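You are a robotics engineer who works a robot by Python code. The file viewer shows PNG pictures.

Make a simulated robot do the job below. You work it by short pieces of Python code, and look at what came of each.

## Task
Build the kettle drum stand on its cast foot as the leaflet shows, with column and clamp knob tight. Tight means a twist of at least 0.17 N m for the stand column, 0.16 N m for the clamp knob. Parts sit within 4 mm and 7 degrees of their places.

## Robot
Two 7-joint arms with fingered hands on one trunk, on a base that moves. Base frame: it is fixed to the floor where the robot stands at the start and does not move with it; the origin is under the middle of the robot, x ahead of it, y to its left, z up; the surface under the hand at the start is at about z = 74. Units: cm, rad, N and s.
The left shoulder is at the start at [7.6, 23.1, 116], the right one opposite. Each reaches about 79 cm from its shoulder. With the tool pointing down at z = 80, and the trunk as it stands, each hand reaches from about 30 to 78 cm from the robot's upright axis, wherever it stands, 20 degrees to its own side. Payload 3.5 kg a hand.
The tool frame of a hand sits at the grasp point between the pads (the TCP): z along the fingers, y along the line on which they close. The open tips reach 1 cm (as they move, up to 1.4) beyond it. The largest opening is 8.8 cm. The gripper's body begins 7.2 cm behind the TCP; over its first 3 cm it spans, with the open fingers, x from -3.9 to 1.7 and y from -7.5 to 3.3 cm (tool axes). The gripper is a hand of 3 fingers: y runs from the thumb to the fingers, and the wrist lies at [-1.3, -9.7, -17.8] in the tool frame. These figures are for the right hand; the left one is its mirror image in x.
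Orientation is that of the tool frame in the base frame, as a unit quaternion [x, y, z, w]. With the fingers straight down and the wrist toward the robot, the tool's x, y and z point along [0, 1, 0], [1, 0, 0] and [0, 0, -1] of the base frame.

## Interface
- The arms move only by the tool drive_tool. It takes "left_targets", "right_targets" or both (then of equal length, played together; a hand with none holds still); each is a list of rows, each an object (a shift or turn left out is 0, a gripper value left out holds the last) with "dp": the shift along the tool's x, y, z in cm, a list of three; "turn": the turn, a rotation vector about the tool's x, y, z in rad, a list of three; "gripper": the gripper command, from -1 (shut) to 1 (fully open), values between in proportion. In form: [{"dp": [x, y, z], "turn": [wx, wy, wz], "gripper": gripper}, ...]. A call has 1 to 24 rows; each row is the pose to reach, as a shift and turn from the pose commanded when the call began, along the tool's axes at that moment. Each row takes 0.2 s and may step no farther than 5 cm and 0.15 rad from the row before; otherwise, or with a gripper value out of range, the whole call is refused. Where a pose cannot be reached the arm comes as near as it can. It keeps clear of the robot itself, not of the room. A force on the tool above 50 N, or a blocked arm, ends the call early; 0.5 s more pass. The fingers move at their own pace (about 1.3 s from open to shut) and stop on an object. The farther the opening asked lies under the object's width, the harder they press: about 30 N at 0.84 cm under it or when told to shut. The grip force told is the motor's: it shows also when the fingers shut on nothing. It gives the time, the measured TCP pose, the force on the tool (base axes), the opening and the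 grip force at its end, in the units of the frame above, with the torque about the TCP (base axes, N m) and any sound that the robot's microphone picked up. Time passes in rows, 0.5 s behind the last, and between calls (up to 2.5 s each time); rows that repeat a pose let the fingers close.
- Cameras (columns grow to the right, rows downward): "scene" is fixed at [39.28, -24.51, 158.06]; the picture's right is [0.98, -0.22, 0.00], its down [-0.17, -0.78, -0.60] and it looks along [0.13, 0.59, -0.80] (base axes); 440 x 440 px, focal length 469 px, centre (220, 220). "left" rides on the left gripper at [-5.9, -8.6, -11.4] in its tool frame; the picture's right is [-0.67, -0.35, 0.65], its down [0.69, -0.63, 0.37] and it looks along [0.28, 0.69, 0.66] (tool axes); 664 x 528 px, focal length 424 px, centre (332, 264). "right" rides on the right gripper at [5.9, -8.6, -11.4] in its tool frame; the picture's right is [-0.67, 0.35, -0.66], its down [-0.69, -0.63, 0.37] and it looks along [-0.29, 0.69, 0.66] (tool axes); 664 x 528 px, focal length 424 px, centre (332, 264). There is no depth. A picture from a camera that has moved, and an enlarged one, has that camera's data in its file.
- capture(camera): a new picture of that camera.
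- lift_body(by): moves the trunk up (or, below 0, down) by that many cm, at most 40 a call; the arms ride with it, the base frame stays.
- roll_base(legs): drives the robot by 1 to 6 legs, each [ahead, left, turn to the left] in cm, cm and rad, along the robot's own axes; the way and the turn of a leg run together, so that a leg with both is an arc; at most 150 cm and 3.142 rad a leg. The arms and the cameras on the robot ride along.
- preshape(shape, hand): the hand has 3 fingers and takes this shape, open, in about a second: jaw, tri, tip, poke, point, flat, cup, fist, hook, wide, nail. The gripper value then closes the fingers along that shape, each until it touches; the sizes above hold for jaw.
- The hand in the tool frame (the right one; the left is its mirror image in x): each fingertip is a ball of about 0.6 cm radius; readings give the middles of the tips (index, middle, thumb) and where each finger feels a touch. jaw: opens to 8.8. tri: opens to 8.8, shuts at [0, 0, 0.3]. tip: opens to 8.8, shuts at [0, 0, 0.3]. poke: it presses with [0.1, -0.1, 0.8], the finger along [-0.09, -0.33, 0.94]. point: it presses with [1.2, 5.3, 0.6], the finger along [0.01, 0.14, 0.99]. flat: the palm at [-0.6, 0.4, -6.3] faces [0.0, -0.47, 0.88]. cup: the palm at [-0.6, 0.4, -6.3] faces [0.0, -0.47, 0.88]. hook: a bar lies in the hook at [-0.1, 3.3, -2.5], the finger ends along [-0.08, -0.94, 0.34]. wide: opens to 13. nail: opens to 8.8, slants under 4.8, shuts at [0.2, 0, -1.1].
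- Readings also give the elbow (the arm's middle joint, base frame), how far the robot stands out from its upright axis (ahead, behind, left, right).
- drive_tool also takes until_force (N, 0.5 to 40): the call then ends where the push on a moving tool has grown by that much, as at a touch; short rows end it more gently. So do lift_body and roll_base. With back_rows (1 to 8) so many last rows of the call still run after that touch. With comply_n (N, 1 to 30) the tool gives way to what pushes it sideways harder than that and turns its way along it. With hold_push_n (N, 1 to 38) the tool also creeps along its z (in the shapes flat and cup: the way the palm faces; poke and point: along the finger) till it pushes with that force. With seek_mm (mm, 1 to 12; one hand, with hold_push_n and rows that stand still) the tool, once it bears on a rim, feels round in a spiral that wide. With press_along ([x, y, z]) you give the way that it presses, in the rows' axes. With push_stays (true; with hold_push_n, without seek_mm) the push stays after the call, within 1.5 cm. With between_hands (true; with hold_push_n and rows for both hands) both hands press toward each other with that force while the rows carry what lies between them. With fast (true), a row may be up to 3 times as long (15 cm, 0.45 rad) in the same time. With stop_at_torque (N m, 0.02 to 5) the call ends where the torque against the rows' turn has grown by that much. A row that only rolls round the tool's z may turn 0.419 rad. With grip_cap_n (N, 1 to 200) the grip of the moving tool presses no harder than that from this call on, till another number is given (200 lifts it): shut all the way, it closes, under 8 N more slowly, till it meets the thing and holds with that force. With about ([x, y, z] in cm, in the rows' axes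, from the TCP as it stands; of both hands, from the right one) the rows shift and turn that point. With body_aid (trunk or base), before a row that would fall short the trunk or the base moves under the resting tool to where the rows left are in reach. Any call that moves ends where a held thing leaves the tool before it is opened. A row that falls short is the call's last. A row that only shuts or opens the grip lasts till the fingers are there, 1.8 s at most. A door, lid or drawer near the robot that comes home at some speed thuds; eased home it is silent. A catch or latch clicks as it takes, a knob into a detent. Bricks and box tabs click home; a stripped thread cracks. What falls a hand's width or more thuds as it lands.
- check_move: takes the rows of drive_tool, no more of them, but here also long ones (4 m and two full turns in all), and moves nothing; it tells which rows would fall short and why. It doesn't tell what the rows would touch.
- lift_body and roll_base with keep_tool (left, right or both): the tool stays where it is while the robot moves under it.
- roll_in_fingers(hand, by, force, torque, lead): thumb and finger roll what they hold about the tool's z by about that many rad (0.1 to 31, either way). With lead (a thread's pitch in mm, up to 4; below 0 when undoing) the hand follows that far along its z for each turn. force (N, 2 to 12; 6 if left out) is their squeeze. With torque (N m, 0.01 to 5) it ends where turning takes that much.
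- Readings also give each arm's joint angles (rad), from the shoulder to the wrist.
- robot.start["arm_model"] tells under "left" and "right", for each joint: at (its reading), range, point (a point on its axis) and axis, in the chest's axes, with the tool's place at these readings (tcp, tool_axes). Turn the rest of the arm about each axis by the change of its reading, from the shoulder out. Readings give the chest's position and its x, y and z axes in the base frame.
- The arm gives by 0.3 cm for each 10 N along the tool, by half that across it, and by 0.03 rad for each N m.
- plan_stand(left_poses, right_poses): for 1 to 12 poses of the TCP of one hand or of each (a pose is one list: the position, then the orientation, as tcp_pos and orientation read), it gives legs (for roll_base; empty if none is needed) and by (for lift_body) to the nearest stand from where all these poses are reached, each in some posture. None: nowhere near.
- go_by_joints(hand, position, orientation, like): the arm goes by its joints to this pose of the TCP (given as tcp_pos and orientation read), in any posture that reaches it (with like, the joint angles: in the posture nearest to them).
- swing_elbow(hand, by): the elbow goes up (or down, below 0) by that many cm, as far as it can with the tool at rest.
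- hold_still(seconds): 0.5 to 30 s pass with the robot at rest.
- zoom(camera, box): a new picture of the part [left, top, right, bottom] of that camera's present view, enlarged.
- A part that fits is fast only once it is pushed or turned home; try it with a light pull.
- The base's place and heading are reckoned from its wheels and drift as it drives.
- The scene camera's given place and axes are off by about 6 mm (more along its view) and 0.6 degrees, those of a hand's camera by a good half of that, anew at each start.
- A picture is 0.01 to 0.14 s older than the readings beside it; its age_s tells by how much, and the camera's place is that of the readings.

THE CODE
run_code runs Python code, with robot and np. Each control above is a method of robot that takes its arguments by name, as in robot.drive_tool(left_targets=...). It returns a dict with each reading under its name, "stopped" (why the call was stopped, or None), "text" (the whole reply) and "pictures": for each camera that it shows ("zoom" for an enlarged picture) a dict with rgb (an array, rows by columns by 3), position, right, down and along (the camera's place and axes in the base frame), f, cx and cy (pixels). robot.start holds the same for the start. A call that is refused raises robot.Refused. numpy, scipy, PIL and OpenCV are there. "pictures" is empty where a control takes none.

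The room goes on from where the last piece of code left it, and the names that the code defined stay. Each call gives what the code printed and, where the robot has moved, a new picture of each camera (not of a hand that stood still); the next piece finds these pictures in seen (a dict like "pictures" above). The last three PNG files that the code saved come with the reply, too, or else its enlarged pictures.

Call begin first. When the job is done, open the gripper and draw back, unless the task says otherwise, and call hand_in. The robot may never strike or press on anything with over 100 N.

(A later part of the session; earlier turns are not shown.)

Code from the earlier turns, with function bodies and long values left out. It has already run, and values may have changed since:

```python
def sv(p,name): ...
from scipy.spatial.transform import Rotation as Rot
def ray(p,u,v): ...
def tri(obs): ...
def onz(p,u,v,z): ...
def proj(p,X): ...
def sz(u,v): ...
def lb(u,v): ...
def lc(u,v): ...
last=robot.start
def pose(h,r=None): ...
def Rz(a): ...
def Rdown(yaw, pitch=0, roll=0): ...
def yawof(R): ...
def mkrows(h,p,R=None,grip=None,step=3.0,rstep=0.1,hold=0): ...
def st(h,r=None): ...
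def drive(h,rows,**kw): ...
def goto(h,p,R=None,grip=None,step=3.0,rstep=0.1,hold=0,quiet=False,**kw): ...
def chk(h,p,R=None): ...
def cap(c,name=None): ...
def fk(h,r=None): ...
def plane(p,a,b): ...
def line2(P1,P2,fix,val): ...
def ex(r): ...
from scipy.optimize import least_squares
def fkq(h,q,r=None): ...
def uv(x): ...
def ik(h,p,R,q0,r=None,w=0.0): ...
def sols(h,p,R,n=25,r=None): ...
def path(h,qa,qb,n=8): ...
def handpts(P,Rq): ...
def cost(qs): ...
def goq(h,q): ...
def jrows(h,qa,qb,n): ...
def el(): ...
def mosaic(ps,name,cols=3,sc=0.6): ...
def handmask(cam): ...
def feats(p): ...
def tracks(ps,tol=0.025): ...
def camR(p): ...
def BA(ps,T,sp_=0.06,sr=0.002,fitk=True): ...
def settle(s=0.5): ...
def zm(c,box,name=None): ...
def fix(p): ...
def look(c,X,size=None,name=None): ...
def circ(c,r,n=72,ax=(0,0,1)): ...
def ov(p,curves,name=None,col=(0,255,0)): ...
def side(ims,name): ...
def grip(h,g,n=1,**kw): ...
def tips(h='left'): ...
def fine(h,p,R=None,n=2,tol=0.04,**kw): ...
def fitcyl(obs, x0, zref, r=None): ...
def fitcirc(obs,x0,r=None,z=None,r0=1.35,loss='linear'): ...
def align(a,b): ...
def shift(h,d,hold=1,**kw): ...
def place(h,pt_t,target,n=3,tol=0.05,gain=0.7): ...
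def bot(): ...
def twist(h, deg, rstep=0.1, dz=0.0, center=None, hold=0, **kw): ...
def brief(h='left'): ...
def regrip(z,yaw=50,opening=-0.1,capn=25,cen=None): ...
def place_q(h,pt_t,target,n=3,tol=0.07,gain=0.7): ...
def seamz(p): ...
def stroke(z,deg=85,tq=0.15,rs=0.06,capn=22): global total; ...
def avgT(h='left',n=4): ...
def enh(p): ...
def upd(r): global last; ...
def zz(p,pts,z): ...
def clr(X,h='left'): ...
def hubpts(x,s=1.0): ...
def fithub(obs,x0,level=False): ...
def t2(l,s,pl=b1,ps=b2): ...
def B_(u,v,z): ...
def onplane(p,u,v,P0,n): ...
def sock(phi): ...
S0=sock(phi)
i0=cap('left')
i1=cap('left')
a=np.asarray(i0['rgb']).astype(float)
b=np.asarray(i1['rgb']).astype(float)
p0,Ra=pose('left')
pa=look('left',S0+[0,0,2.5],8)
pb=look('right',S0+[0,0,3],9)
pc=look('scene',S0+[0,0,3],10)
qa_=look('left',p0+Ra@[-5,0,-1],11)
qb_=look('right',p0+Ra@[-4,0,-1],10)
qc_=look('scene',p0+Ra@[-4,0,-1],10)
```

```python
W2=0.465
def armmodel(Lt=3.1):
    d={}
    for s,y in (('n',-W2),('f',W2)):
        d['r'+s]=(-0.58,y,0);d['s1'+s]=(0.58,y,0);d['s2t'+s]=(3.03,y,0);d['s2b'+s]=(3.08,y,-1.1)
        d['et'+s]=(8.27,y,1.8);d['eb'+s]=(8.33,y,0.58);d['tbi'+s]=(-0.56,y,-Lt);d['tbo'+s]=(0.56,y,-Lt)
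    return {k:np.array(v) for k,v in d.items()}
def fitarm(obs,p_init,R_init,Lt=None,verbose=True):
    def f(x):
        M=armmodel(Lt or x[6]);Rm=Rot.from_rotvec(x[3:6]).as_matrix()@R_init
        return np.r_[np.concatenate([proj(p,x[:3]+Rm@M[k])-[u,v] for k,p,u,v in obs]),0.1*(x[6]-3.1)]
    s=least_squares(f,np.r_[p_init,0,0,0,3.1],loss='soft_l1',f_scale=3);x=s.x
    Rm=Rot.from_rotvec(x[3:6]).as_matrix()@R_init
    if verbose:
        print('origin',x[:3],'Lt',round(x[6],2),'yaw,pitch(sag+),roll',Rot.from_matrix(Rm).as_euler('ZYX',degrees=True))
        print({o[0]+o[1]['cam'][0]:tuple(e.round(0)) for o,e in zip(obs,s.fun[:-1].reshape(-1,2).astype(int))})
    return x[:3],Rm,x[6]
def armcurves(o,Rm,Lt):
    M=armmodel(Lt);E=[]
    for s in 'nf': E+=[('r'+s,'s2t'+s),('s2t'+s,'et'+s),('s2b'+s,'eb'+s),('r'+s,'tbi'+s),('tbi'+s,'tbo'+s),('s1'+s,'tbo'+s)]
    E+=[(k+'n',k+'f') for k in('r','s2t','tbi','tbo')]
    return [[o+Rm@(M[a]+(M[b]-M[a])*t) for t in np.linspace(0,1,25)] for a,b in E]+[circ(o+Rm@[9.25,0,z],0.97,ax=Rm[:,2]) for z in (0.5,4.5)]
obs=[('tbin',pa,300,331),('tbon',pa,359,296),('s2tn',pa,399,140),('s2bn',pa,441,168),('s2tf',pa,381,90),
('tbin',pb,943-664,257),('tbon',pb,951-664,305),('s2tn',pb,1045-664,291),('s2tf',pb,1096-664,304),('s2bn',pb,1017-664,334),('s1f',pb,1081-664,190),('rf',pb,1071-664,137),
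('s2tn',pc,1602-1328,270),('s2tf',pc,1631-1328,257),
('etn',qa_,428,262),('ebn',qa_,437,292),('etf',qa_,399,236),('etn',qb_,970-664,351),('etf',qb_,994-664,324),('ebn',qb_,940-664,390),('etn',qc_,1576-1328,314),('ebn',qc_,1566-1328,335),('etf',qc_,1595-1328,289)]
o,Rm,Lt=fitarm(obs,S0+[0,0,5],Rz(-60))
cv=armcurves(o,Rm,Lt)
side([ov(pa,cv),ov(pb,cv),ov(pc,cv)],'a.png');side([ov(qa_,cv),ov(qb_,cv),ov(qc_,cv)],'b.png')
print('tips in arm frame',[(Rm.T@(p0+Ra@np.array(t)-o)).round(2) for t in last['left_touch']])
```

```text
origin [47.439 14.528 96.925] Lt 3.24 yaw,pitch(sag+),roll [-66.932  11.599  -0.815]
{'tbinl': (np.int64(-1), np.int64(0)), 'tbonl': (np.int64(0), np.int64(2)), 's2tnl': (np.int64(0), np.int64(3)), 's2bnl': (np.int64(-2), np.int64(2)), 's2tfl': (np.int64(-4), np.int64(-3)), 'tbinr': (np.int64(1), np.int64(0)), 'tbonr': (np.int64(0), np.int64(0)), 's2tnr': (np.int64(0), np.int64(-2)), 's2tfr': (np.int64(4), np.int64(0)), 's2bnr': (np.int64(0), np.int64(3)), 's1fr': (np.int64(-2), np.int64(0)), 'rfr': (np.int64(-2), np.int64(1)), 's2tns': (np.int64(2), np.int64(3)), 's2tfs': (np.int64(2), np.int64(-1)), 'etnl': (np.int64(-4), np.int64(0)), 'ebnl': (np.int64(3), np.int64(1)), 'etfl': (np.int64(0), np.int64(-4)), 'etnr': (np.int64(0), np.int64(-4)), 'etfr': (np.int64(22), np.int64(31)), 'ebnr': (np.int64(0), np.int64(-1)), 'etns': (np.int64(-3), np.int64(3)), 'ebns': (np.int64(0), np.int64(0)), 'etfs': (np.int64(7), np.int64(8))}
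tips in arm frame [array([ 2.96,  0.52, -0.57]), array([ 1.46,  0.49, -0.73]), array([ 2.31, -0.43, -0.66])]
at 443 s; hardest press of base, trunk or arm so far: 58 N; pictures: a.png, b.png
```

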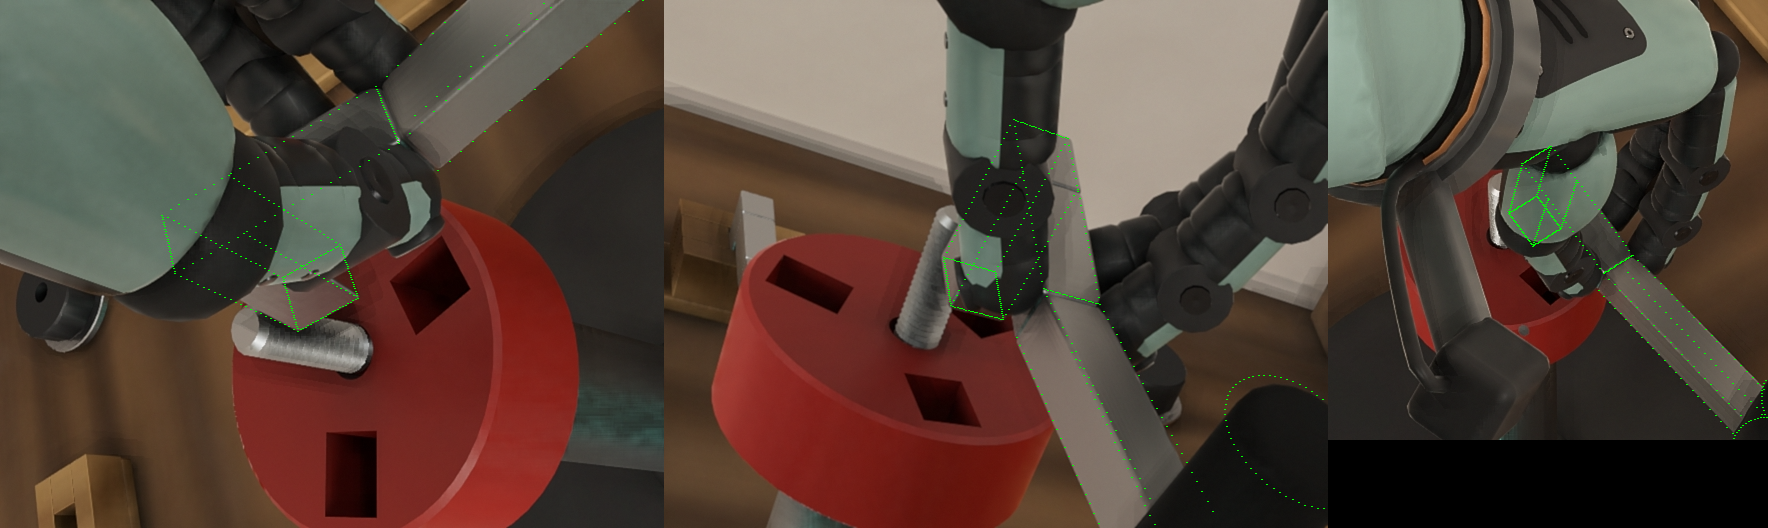

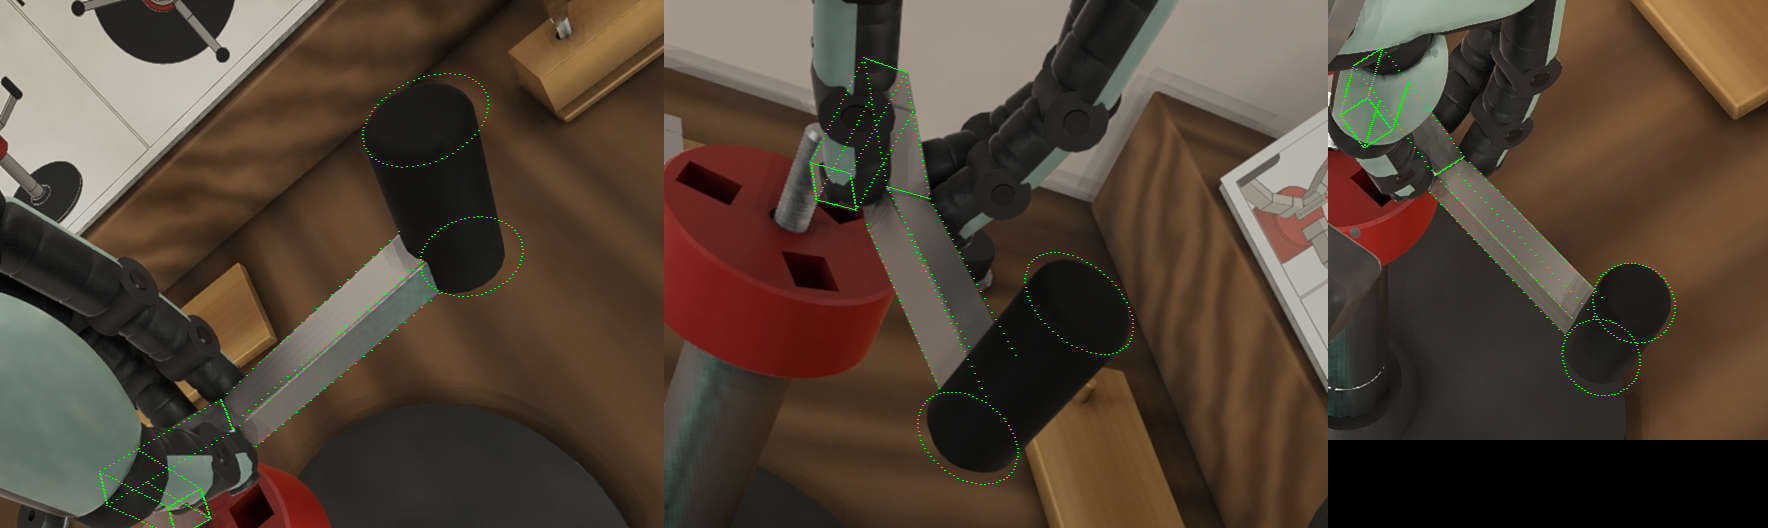

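```python
HC=np.array([46.45,16.01,91.83]);phi=-60.3;S0=sock(phi)
def inhand(o,Rm):
    p0,Ra=pose('left');return Ra.T@(o-p0),Ra.T@Rm
o_t,Rm_t=inhand(o,Rm)
def armtarget(h,pitch=-1.0):
    Rw=Rz(phi)@Rot.from_euler('y',pitch,degrees=True).as_matrix()
    Rt=Rw@Rm_t.T;ow=S0+[0,0,h]-Rw@np.array([0,0,-Lt]);return ow-Rt@o_t,Rt
pt,Rt=armtarget(0.55);print(pt,Rt[:,2]);chk('left',pt,Rt)
r=goto('left',pt,Rt,step=0.5,rstep=0.06);el()
def armnow():
    p0,Ra=pose('left');return p0+Ra@o_t,Ra@Rm_t
def views():
    global pa,pb,pc,qa_,qb_,qc_
    p0,Ra=pose('left');o,Rm=armnow()
    pa=look('left',S0+[0,0,1.5],7);pb=look('right',S0+[0,0,1.8],7);pc=look('scene',S0+[0,0,2],10)
    c=o+Rm@[6,0,1]
    qa_=look('left',c,11);qb_=look('right',c,10);qc_=look('scene',c,10)
    cv=armcurves(o,Rm,Lt)[:-2]
    side([ov(pa,cv),ov(pb,cv),ov(pc,cv)],'a.png');side([ov(qa_,cv),ov(qb_,cv),ov(qc_,cv)],'b.png')
    print('model tenon bottom',o+Rm@[0,0,-Lt],'socket',S0,Rot.from_matrix(Rm).as_euler('ZYX',degrees=True))
views()
```

```text
[48.643 12.657 95.369] [ 0.117 -0.181 -0.977]
every row is in reach
left fingertips at the last pose, as now bent (base frame): [[49.7, 12.2, 95.2], [49.0, 13.6, 94.9], [47.9, 11.8, 95.1]]
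left t=443.9 p=[48.66 12.46 95.45] yaw=36.0 z=[ 0.12  -0.19  -0.974] F=[0.5, -0.1, -1.1] T=[0.03, 0.01, 0.01] open=0.38 gf=7.9 elbow=[19.72, 32.93, 118.71] q=[1.422, 1.41, -1.307, 2.426, 1.318, -1.504, 2.302] stopped=None
  elbow uvz [ -7.5 -10.7 118.7]  
model tenon bottom [47.408 14.152 92.442] socket [47.381 14.377 91.83 ] [-60.293  -1.549  -0.104]
at 444 s; hardest press of base, trunk or arm so far: 58 N; pictures: scene, left, a.png, b.png
```

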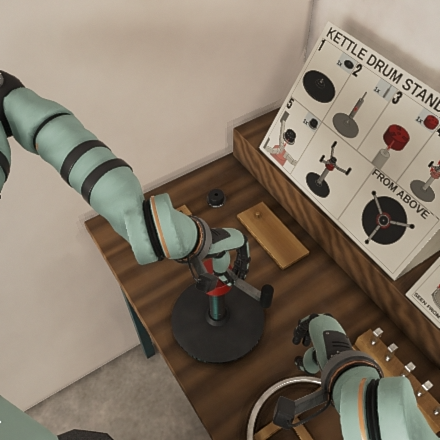

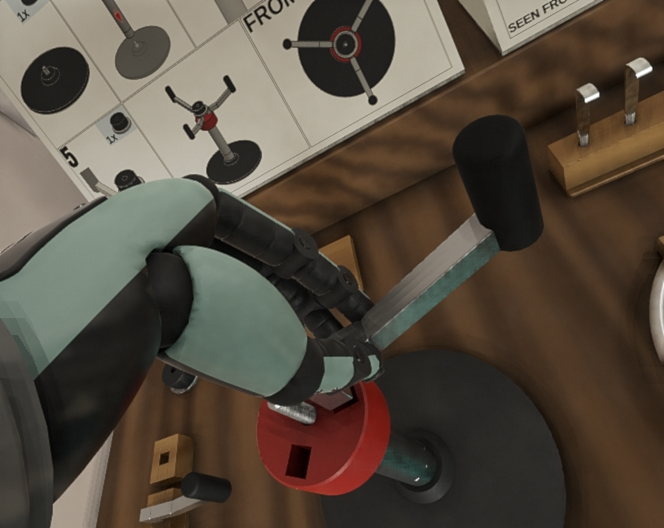

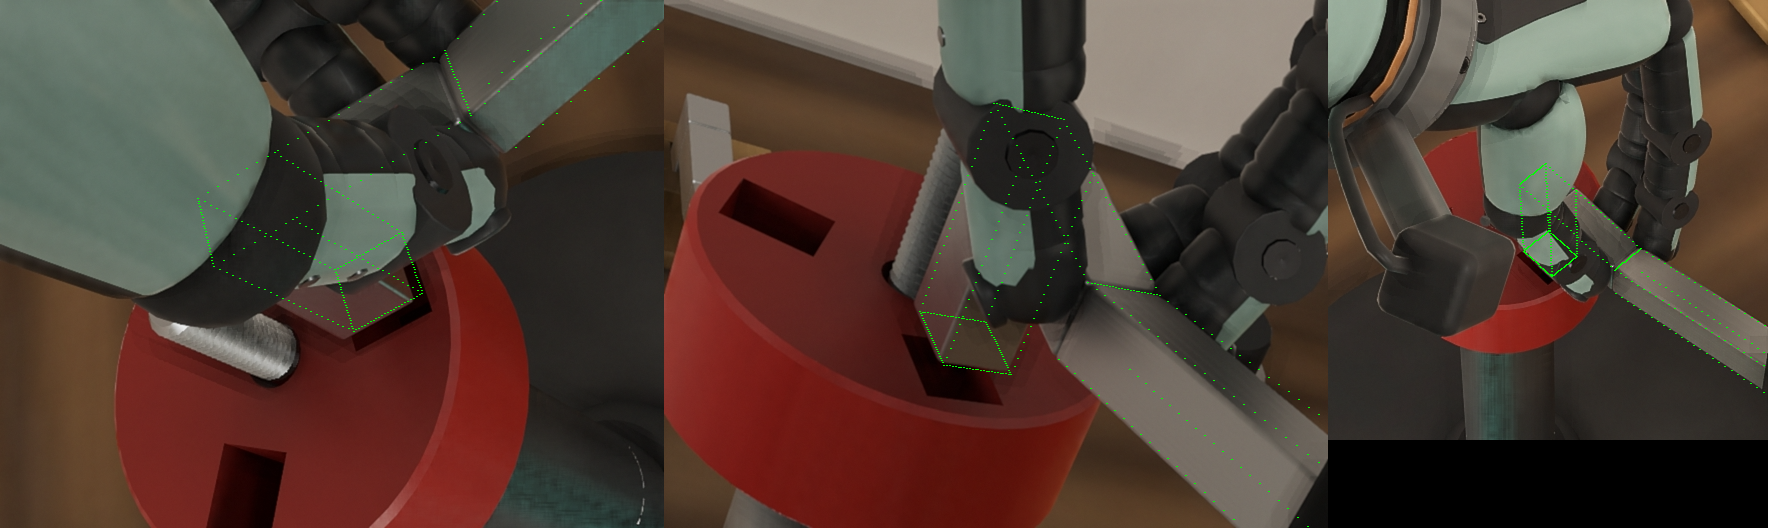

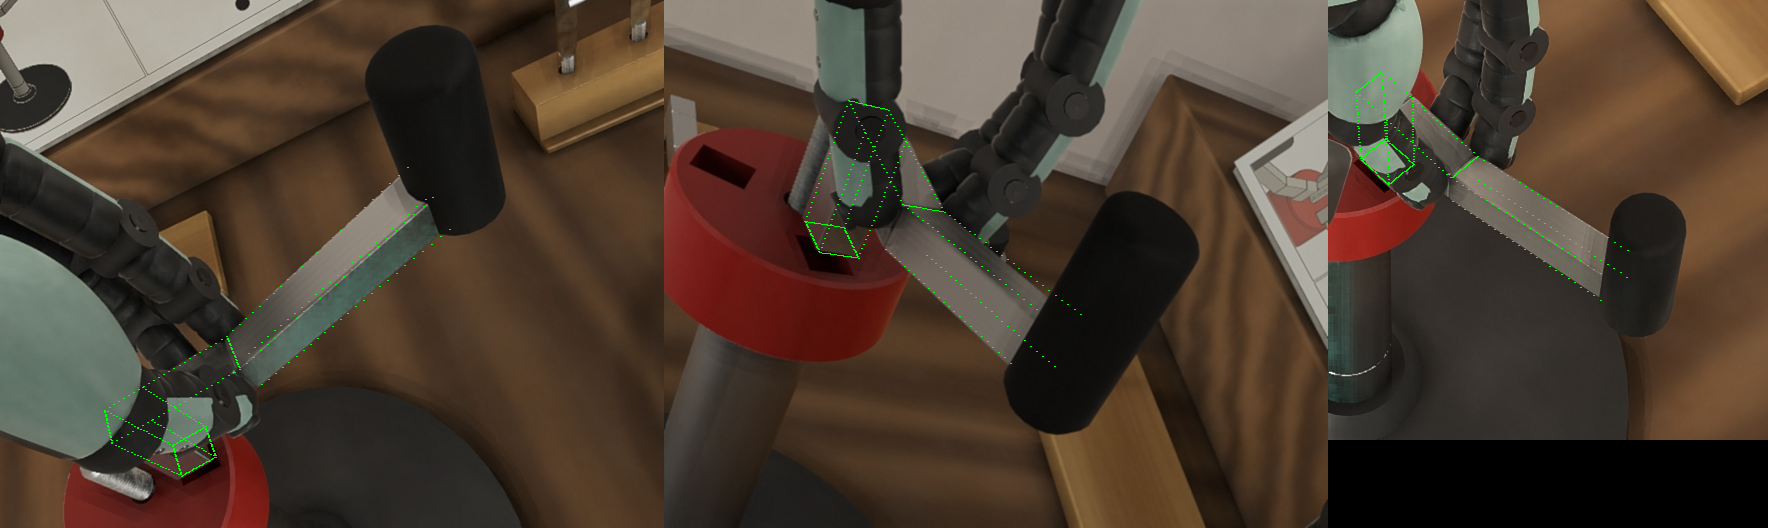

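```python
ti=tri([(pa,347,338),(pb,914-664,305)]);to=tri([(pa,414,301),(pb,940-664,358)])
si=tri([(pa,357,351),(pb,902-664,334)]);so=tri([(pa,431,310),(pb,925-664,398)])
print(ti,to,si,so,sep='\n')
d=(ti[0]+to[0])/2-(si[0]+so[0])/2;print('tenon-socket (radial, tangential, up)',Rz(-phi)@d)
settle()
pa=look('left',S0+[0,0,1.5],7);pb=look('right',S0+[0,0,1.8],7);side([pa,pb],'a.png');brief()
```

```text
(array([46.626, 14.499, 92.425]), array([0.006, 0.006]))
(array([47.184, 13.566, 92.437]), array([0.007, 0.007]))
(array([46.596, 14.695, 91.781]), array([0., 0.]))
(array([47.218, 13.676, 91.687]), array([0.026, 0.026]))
tenon-socket (radial, tangential, up) [ 0.132 -0.077  0.697]
  p=[48.66 12.45 95.45] yaw=36.0 F=[-0.07, -0.42, -0.46] T=[0.01, 0.01, 0.01] op=0.48 gf=8.0    []
at 444 s; hardest press of base, trunk or arm so far: 58 N; pictures: scene, a.png
```

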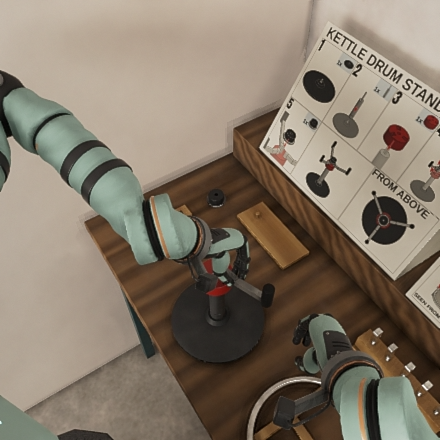

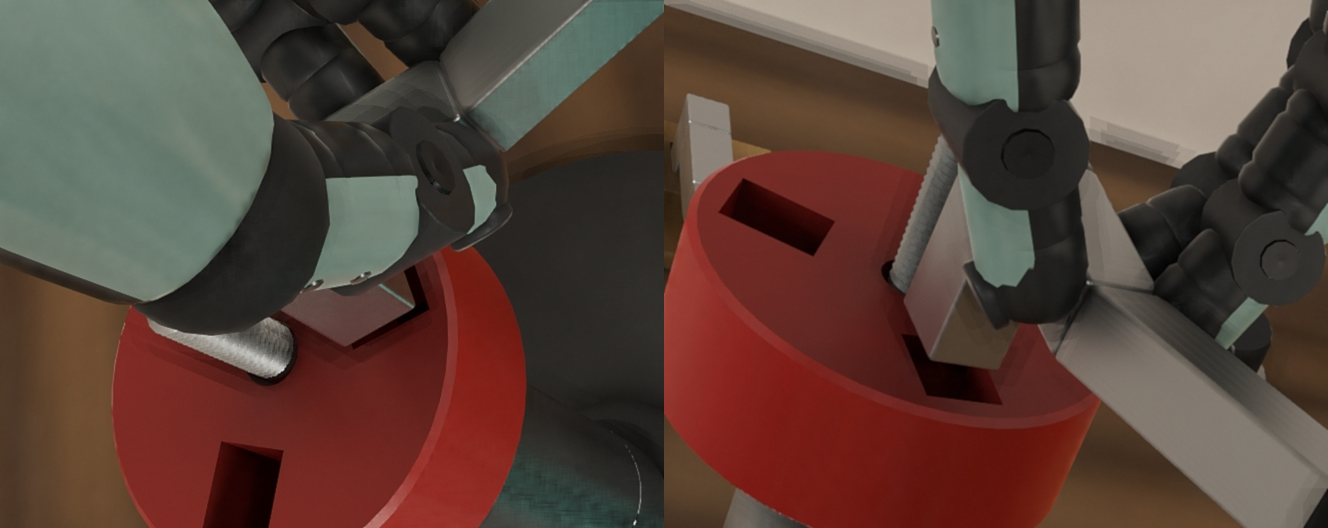

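```python
def rel(tl,tr,sl,sr):
    t=[tri([(pa,*a),(pb,b[0]-664,b[1])])[0] for a,b in zip(tl,tr)];s=[tri([(pa,*a),(pb,b[0]-664,b[1])])[0] for a,b in zip(sl,sr)]
    d=Rz(-phi)@(np.mean(t,0)-np.mean(s,0))-[0,0.06,0]
    e=t[1]-t[0];f=s[1]-s[0]
    print('tenon-socket (radial, tangential, up)',d,'yaw t/s %.1f %.1f'%(np.degrees(np.arctan2(e[1],e[0])),np.degrees(np.arctan2(f[1],f[0]))));return d
d=rel([(346,346),(414,309)],[(903,302),(930,358)],[(353,349),(428,308)],[(902,334),(925,398)])
pw=pose('left')[0]
shift('left',Rz(phi)@np.array([-d[0],-d[1],0])*0.8+[0,0,0.25-d[2]],step=0.3,hold=1);brief();print(Rz(-phi)@(pose('left')[0]-pw))
pa=look('left',S0+[0,0,1.5],7);pb=look('right',S0+[0,0,1.8],7);side([pa,pb],'a.png')
```

```text
tenon-socket (radial, tangential, up) [ 0.132 -0.282  0.696] yaw t/s -57.8 -59.3
  p=[48.87 12.73 94.89] yaw=36.0 F=[-0.3, 0.1, 0.4] T=[0.03, 0.02, -0.01] op=0.48 gf=7.8    []
[-0.139  0.321 -0.56 ]
at 445 s; hardest press of base, trunk or arm so far: 58 N; pictures: scene, left, a.png
```

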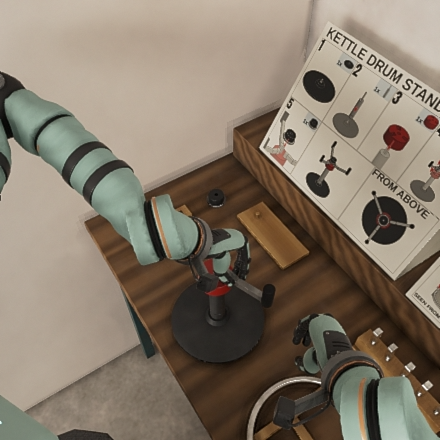

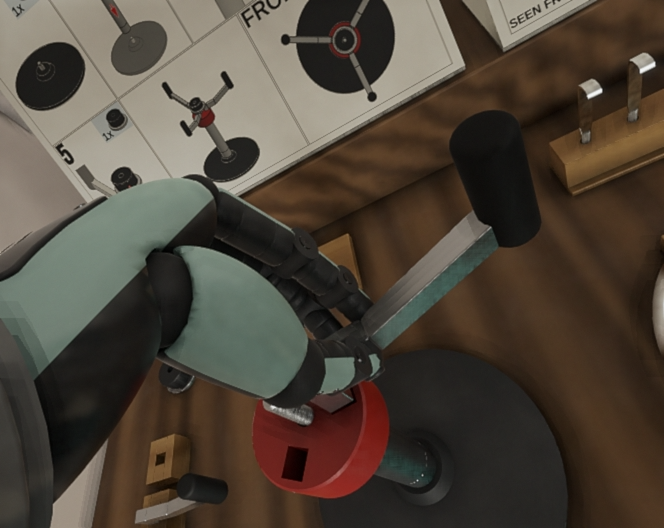

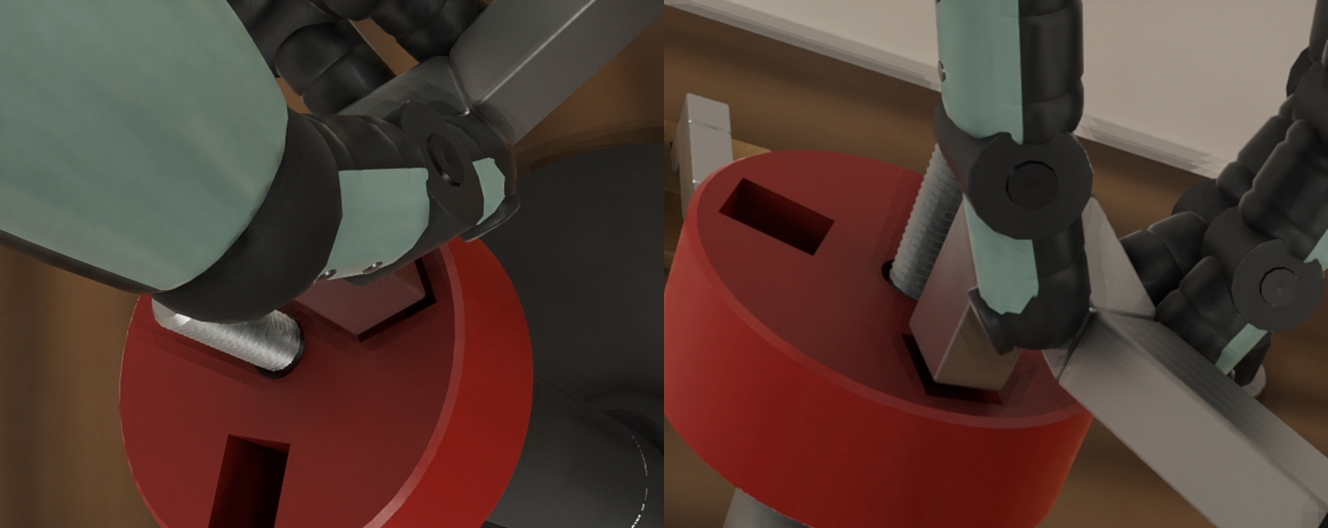

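```python
d=rel([(359,336),(425,297)],[(907,327),(933,382)],[(360,343),(436,300)],[(902,334),(925,398)])
z0=pose('left')[0][2]
r=shift('left',[0,0,-1.2],step=0.15,hold=0,until_force=3);brief();print('down',z0-pose('left')[0][2])
pa=look('left',S0+[0,0,1.5],7);pb=look('right',S0+[0,0,1.8],7);side([pa,pb],'a.png')
```

```text
tenon-socket (radial, tangential, up) [ 0.028 -0.052  0.225] yaw t/s -57.7 -59.7
  p=[48.85 12.63 93.74] yaw=36.1 F=[0.6, -0.5, 0.2] T=[0.01, -0.01, -0.04] op=0.48 gf=7.7    []
down 1.1500000000000057
at 447 s; hardest press of base, trunk or arm so far: 58 N; pictures: scene, left, a.png
```

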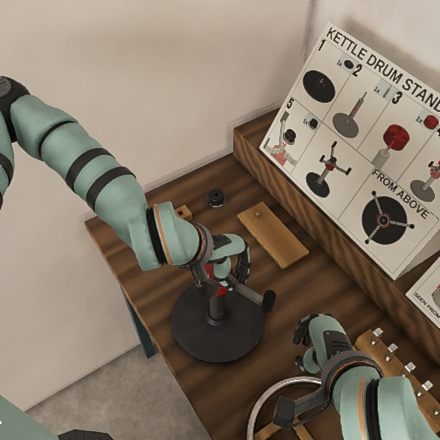

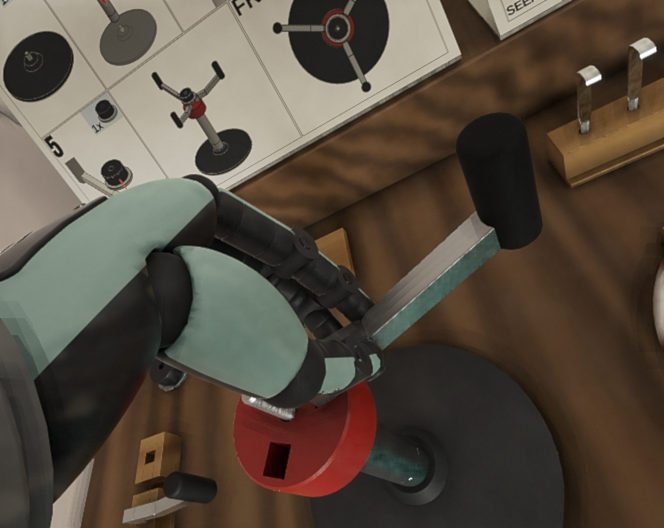

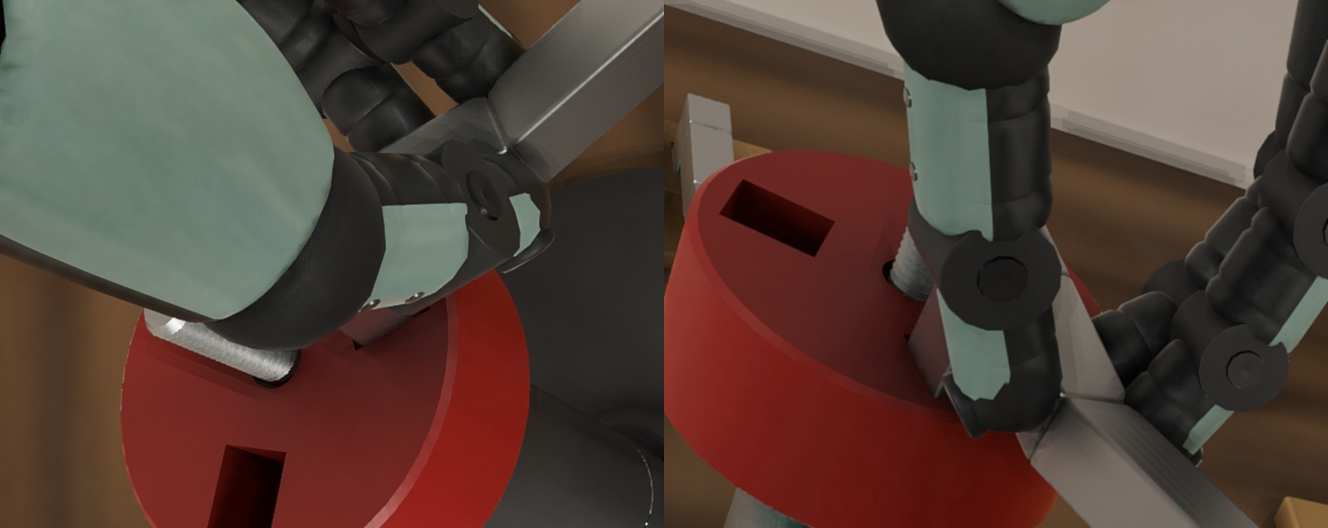

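```python
r=shift('left',[0,0,-1.4],step=0.1,hold=0,until_force=3);brief();print('down',z0-pose('left')[0][2])
settle();brief();tips()
p0,Ra=pose('left')
pa=look('left',p0+Ra@[-2,0,0],12);pb=look('right',S0+[1,-1.5,1.8],12);pc=look('scene',S0+[1,-2,2],12);side([pa,pb,pc],'a.png')
```

```text
p=[48.91 12.73 92.7 ] yaw=36.2 F=[0.1, 0.5, 1.4] T=[0.01, -0.01, -0.06] op=0.49 gf=8.0 stopped in row 14 (left hand): the force on the tool changed by as much as was asked; the commanded pose now lies on the row's line, as far along as the tool got   []
down 2.1899999999999977
  p=[48.91 12.74 92.7 ] yaw=36.2 F=[0.34, -0.18, 0.41] T=[0.04, -0.01, -0.01] op=0.49 gf=8.0    []
  tips [[-0.83, 0.68, 0.43], [0.81, 0.79, 0.25], [-0.04, -1.09, 0.2]] open 0.49 gf 8.0 [('left_touch', [[-0.8, 0.27, 0.46], [0.81, 0.46, 0.4], [-0.07, -0.75, 0.25]])]
at 451 s; hardest press of base, trunk or arm so far: 58 N; pictures: scene, left, a.png
```

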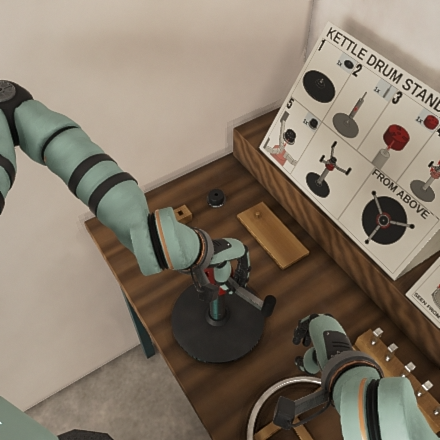

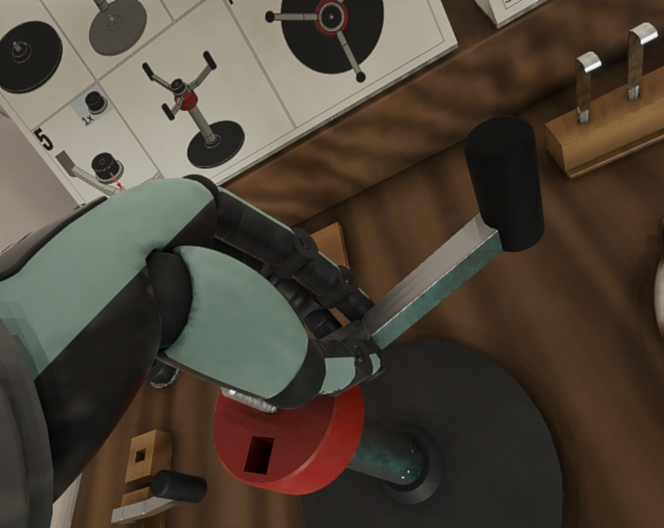

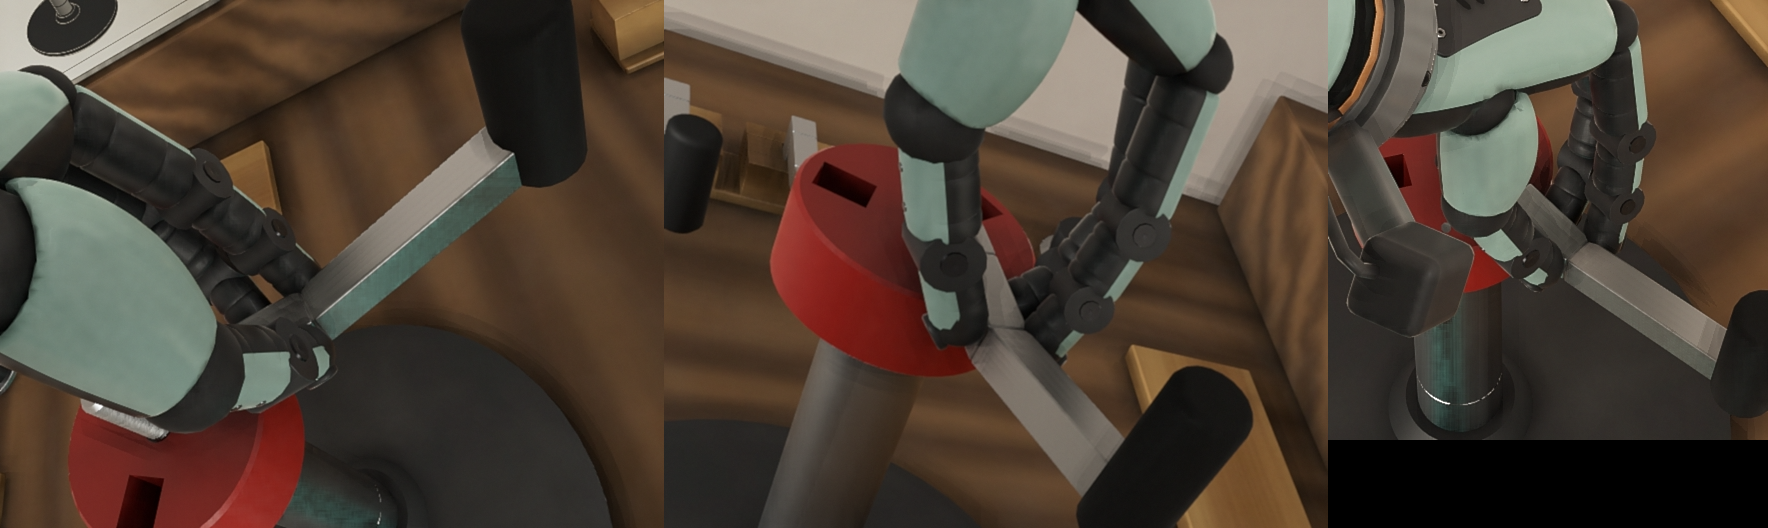

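```python
grip('left',-0.4);brief()
r=shift('left',[0,0,8],step=0.8,until_force=4);brief()
r=goto('left',[43,24,103],Rdown(20),step=2);el();settle()
pb=look('right',S0+[1.5,-2.5,1.8],13);pc=look('scene',S0+[1,-2,2],14);pa=look('left',S0+[1,-2,2],14);side([pa,pb,pc],'a.png')
```

```text
p=[48.9  12.76 92.69] yaw=36.2 F=[0.15, -0.14, 0.08] T=[-0.02, 0.03, -0.03] op=2.45 gf=0.2    []
  p=[ 48.73  12.69 100.57] yaw=36.0 F=[0.3, -0.3, -0.6] T=[0.03, 0.0, -0.01] op=2.46 gf=0.0    []
left t=457.7 p=[ 43.12  24.18 103.24] yaw=20.0 z=[ 0.007  0.003 -1.   ] F=[0.0, -0.1, 1.5] T=[-0.02, -0.03, -0.01] open=2.46 gf=0.0 elbow=[6.6, 31.74, 124.11] q=[1.431, 1.89, -1.168, 2.349, 1.653, -1.196, 1.319] stopped=None
  elbow uvz [-20.2  -7.3 124.1]
at 458 s; hardest press of base, trunk or arm so far: 58 N; pictures: scene, left, a.png
```

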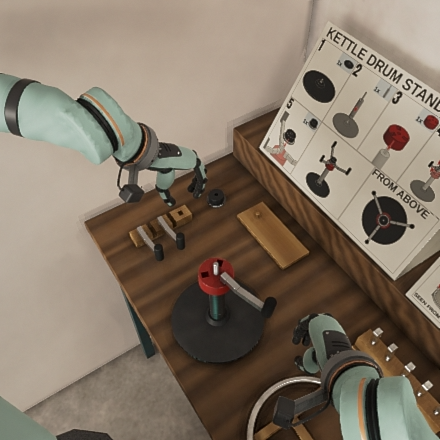

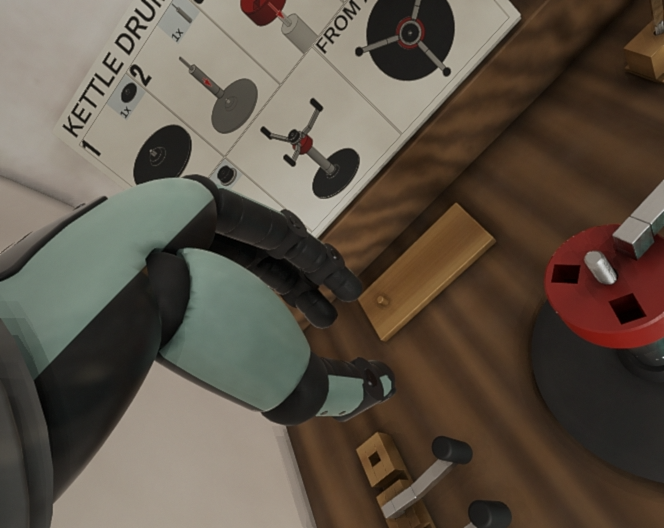

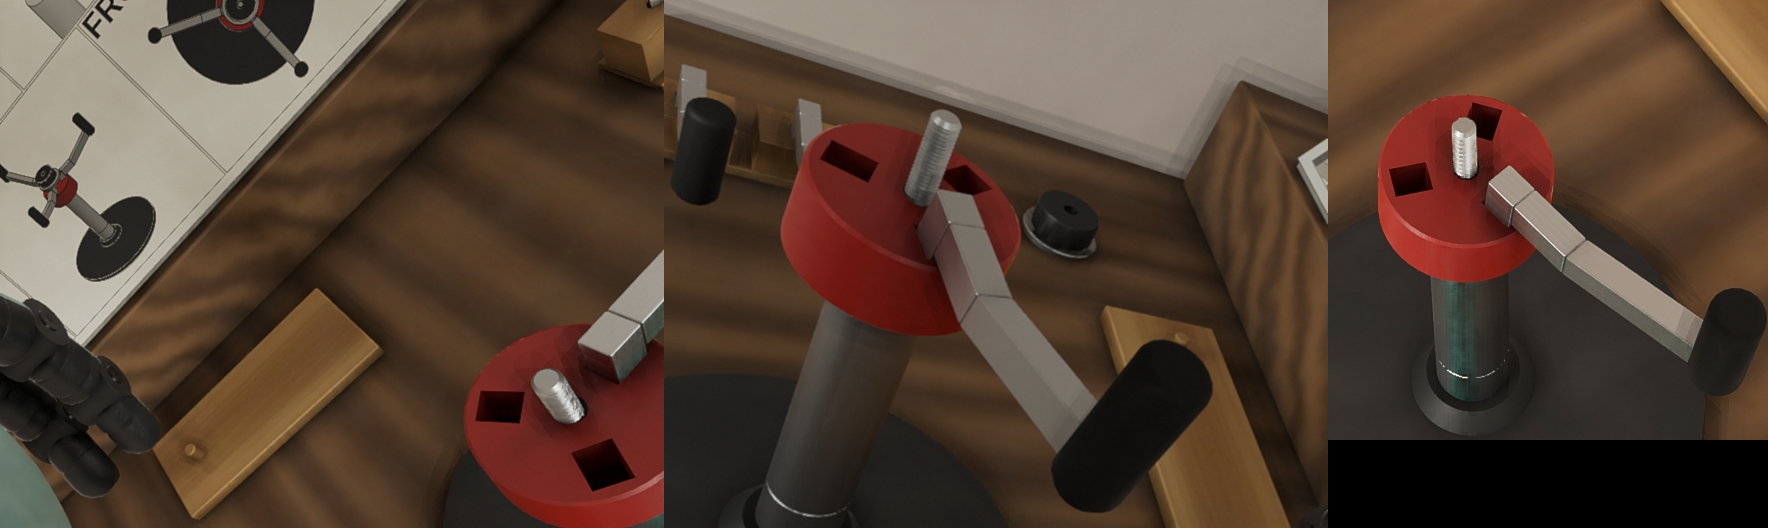

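```python
obs=[('rn',pb,941-664,190),('rf',pb,972-664,194),('s1n',pb,951-664,223),('s1f',pb,985-664,228),('s2tn',pb,976-664,295),('s2tf',pb,1012-664,298),('s2bn',pb,961-664,324),('ebn',pb,1061-664,453),
('rn',pc,1488-1328,181),('rf',pc,1510-1328,166),('s1n',pc,1512-1328,207),('s1f',pc,1535-1328,191),('s2tn',pc,1564-1328,258),('s2tf',pc,1586-1328,241),('ebn',pc,1690-1328,361),
('rn',pa,610,356),('rf',pa,578,343),('s1n',pa,641,324),('s1f',pa,607,311)]
o1,Rm1,_=fitarm(obs,S0+[0,0,1.2],Rz(-60),Lt=3.24)
upd(robot.preshape(shape='poke',hand='left'));tips()
def arcpt(a,r=5.0,z=93.0): return np.array([HC[0]+r*np.cos(np.radians(a)),HC[1]+r*np.sin(np.radians(a)),z])
Rp=Rdown(10);tipl=np.array(last['left_fingertips'][0]);print(tipl)
pa=cap('left','a.png')
```

```text
origin [47.661 14.416 93.036] Lt 3.1 yaw,pitch(sag+),roll [-59.394   4.966  -4.428]
{'rnr': (np.int64(-2), np.int64(0)), 'rfr': (np.int64(0), np.int64(3)), 's1nr': (np.int64(0), np.int64(0)), 's1fr': (np.int64(0), np.int64(0)), 's2tnr': (np.int64(3), np.int64(-1)), 's2tfr': (np.int64(0), np.int64(1)), 's2bnr': (np.int64(0), np.int64(0)), 'ebnr': (np.int64(-1), np.int64(0)), 'rns': (np.int64(1), np.int64(-1)), 'rfs': (np.int64(0), np.int64(-1)), 's1ns': (np.int64(1), np.int64(-3)), 's1fs': (np.int64(-1), np.int64(-3)), 's2tns': (np.int64(2), np.int64(-3)), 's2tfs': (np.int64(0), np.int64(-2)), 'ebns': (np.int64(-1), np.int64(0)), 'rnl': (np.int64(1), np.int64(0)), 'rfl': (np.int64(2), np.int64(0)), 's1nl': (np.int64(0), np.int64(0)), 's1fl': (np.int64(2), np.int64(1))}
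  tips [[-0.29, 0.05, 0.26], [0.75, -0.28, -3.84], [-1.04, 0.09, -3.21]] open 0.02 gf 0.0 []
[-0.29  0.05  0.26]
at 460 s; hardest press of base, trunk or arm so far: 58 N; pictures: scene, left, a.png
```

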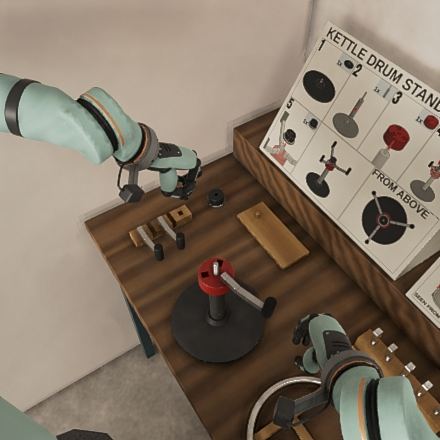

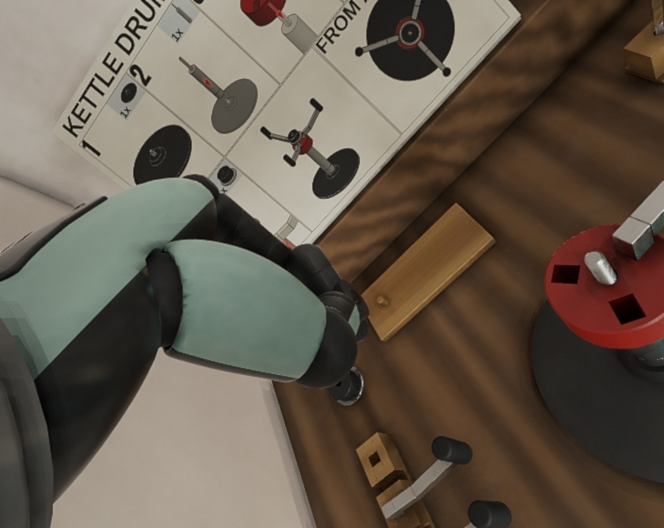

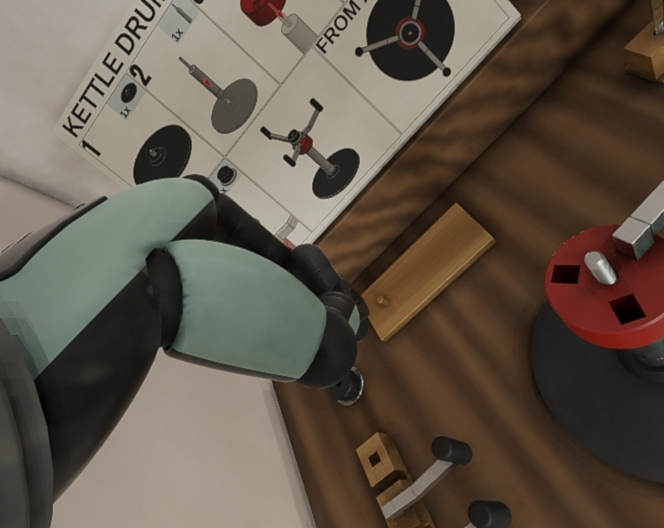

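```python
def sweep(a0,a1,r_=5.0,z=92.9):
    off=Rp@tipl
    r=goto('left',arcpt(a0,r_,102)-off,Rp,step=2,quiet=True)
    r=goto('left',arcpt(a0,r_,z)-off,Rp,step=0.7,until_force=3,quiet=True);brief()
    if r['stopped']: return r
    for b0,b1 in ((a0,(a0+a1)/2),((a0+a1)/2,a1)):
        p0,Ra=pose('left')
        rows=[{'dp':(Ra.T@(arcpt(a,r_,z)-off-p0)).tolist()} for a in np.linspace(b0,b1,17)[1:]]
        r=drive('left',rows,until_force=4);brief()
        if r['stopped']: return r
    r=goto('left',arcpt(a1-12,r_,z+0.5)-off,Rp,step=0.5,quiet=True)
    r=shift('left',[0,0,9],step=1.0,until_force=4);brief()
    return r
r=sweep(-90,47)
if not r['stopped']:
    upd(robot.preshape(shape='tri',hand='left'));grip('left',-0.35)
    r=goto('left',[40,32,104],Rdown(20),step=2);el();settle()
pb=look('right',HC,9);pc=look('scene',HC,10);side([pb,pc],'a.png')
```

```text
p=[46.47 11.46 93.02] yaw=10.0 F=[-0.4, 0.3, 0.6] T=[-0.01, 0.02, 0.02] op=0.02 gf=0.0    []
  p=[51.07 14.45 93.32] yaw=10.0 F=[-0.4, -0.8, -1.4] T=[0.0, -0.01, 0.0] op=0.02 gf=0.1    []
  p=[49.51 19.86 93.17] yaw=10.0 F=[0.5, -0.7, 0.5] T=[0.01, -0.02, 0.03] op=0.02 gf=0.0    []
  p=[ 50.38  19.06 102.59] yaw=10.0 F=[1.3, 0.2, 0.2] T=[0.02, -0.03, -0.01] op=0.02 gf=0.2    []
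left t=483.2 p=[ 40.1   32.21 103.97] yaw=20.0 z=[-0.004  0.001 -1.   ] F=[-0.3, -0.9, 0.0] T=[-0.03, -0.01, -0.01] open=2.87 gf=0.0 elbow=[1.77, 29.75, 125.4] q=[1.386, 2.073, -1.21, 2.175, 1.838, -1.012, 0.855] stopped=None
  elbow uvz [-25.4  -7.5 125.4]
at 484 s; hardest press of base, trunk or arm so far: 58 N; pictures: scene, left, a.png
```

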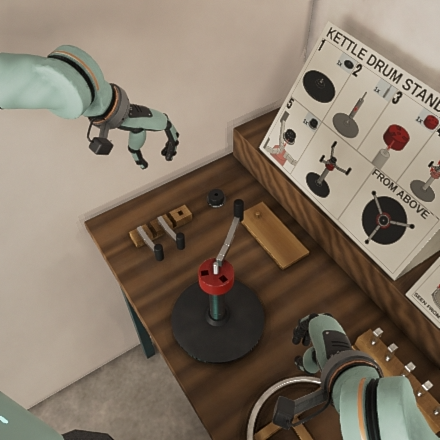

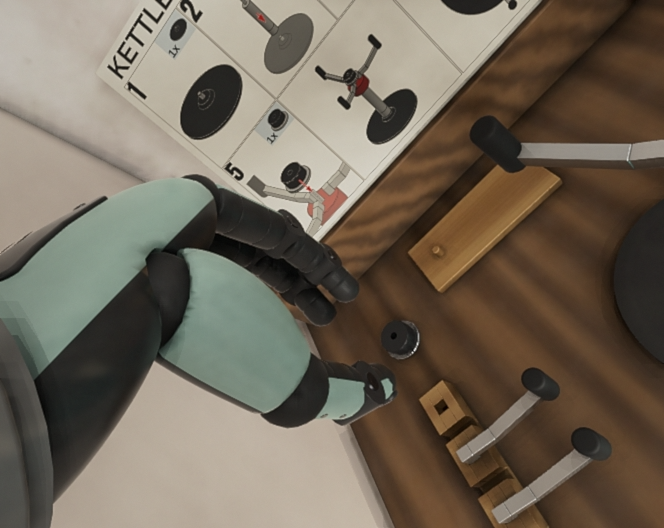

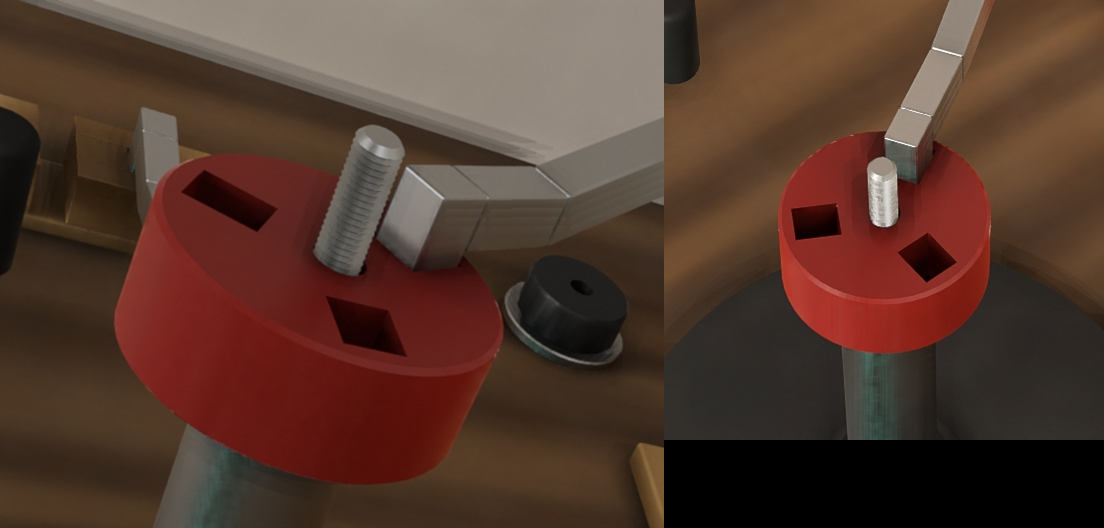

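```python
oR=[(pb,u,v) for u,v in [(182,192),(203,171),(277,208),(259,231),(326,296),(386,309),(407,357),(346,344)]]
oS=[(pc,u-664,v) for u,v in [(791,209),(836,203),(841,235),(797,240),(898,254),(927,232),(957,261),(927,282)]]
xh=fithub(oR+oS,np.r_[HC,0,0,-62])
obs=[('rn',pb,445,200),('rf',pb,408,166),('s1n',pb,487,199),('s1f',pb,453,166),('s2tn',pb,569,199),('s2tf',pb,537,166),('s2bn',pb,550,243),
('rf',pc,885-664,138),('rn',pc,916-664,146),('s1f',pc,901-664,108),('s1n',pc,932-664,116),('s2tf',pc,933-664,48),('s2tn',pc,963-664,56)]
import io,contextlib
o1,Rm1,_=fitarm(obs,sock(60)+[0,0,1.2],Rz(60),Lt=3.24,verbose=False)
Rh=hubpts(xh)[1];print('arm in hub frame',Rz(-120)@Rh.T@(o1-xh[:3]),Rot.from_matrix(Rh.T@Rm1).as_euler('ZYX',degrees=True),Rot.from_matrix(Rm1).as_euler('ZYX',degrees=True))
g2=B_(13.36,-12.75,77.62)
r=goto('left',g2+[0,0,12],Rdown(20.4),step=2);el()
r=goto('left',g2+[0,0,2.5],Rdown(20.4),step=0.8,hold=1,until_force=3);el()
place('left',np.zeros(3),g2+[0,0,2.3],gain=0.6);settle();tips()
pa=look('left',g2,10);pc=look('scene',g2+[0,0,1],12)
cv=[[B_(u,v,77.92) for v in np.arange(-13.4,-9.8,0.05)] for u in (12.9,13.83)]
side([ov(pa,cv),ov(pc,cv)],'a.png')
```

```text
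hub [ 46.501  16.217  91.863  -0.062   0.034 -63.159   0.995] rms px 0.86 idx [11, 10, 9, 12, 1, 4, 3, 2, 10, 9, 12, 11, 1, 4, 3, 2]
arm in hub frame [2.022 0.023 1.408] [118.706   2.258  -0.967] [55.519  6.28  -1.341]
left t=486.2 p=[40.2  38.34 89.62] yaw=20.0 z=[-0.004  0.001 -1.   ] F=[0.0, 0.3, 1.0] T=[-0.01, -0.01, 0.01] open=2.87 gf=0.0 elbow=[5.61, 32.15, 121.98] q=[1.117, 1.895, -1.422, 1.965, 1.408, -0.525, 0.775] stopped=None
  elbow uvz [-21.   -6.5 122. ]  
left t=491.0 p=[39.94 38.18 80.35] yaw=20.5 z=[ 0.006  0.005 -1.   ] F=[0.3, 0.7, -0.6] T=[-0.02, -0.01, -0.03] open=2.87 gf=0.1 elbow=[9.05, 33.5, 117.54] q=[0.941, 1.703, -1.475, 1.848, 0.812, -0.368, 1.218] stopped=None
  elbow uvz [-17.3  -6.5 117.5]  
  point at [40.16 38.31 79.99]
  tips [[-0.69, 1.95, 0.3], [0.76, 1.98, 0.31], [0.01, -2.08, 0.26]] open 2.87 gf 0.1 []
at 493 s; hardest press of base, trunk or arm so far: 58 N; pictures: scene, left, a.png
```

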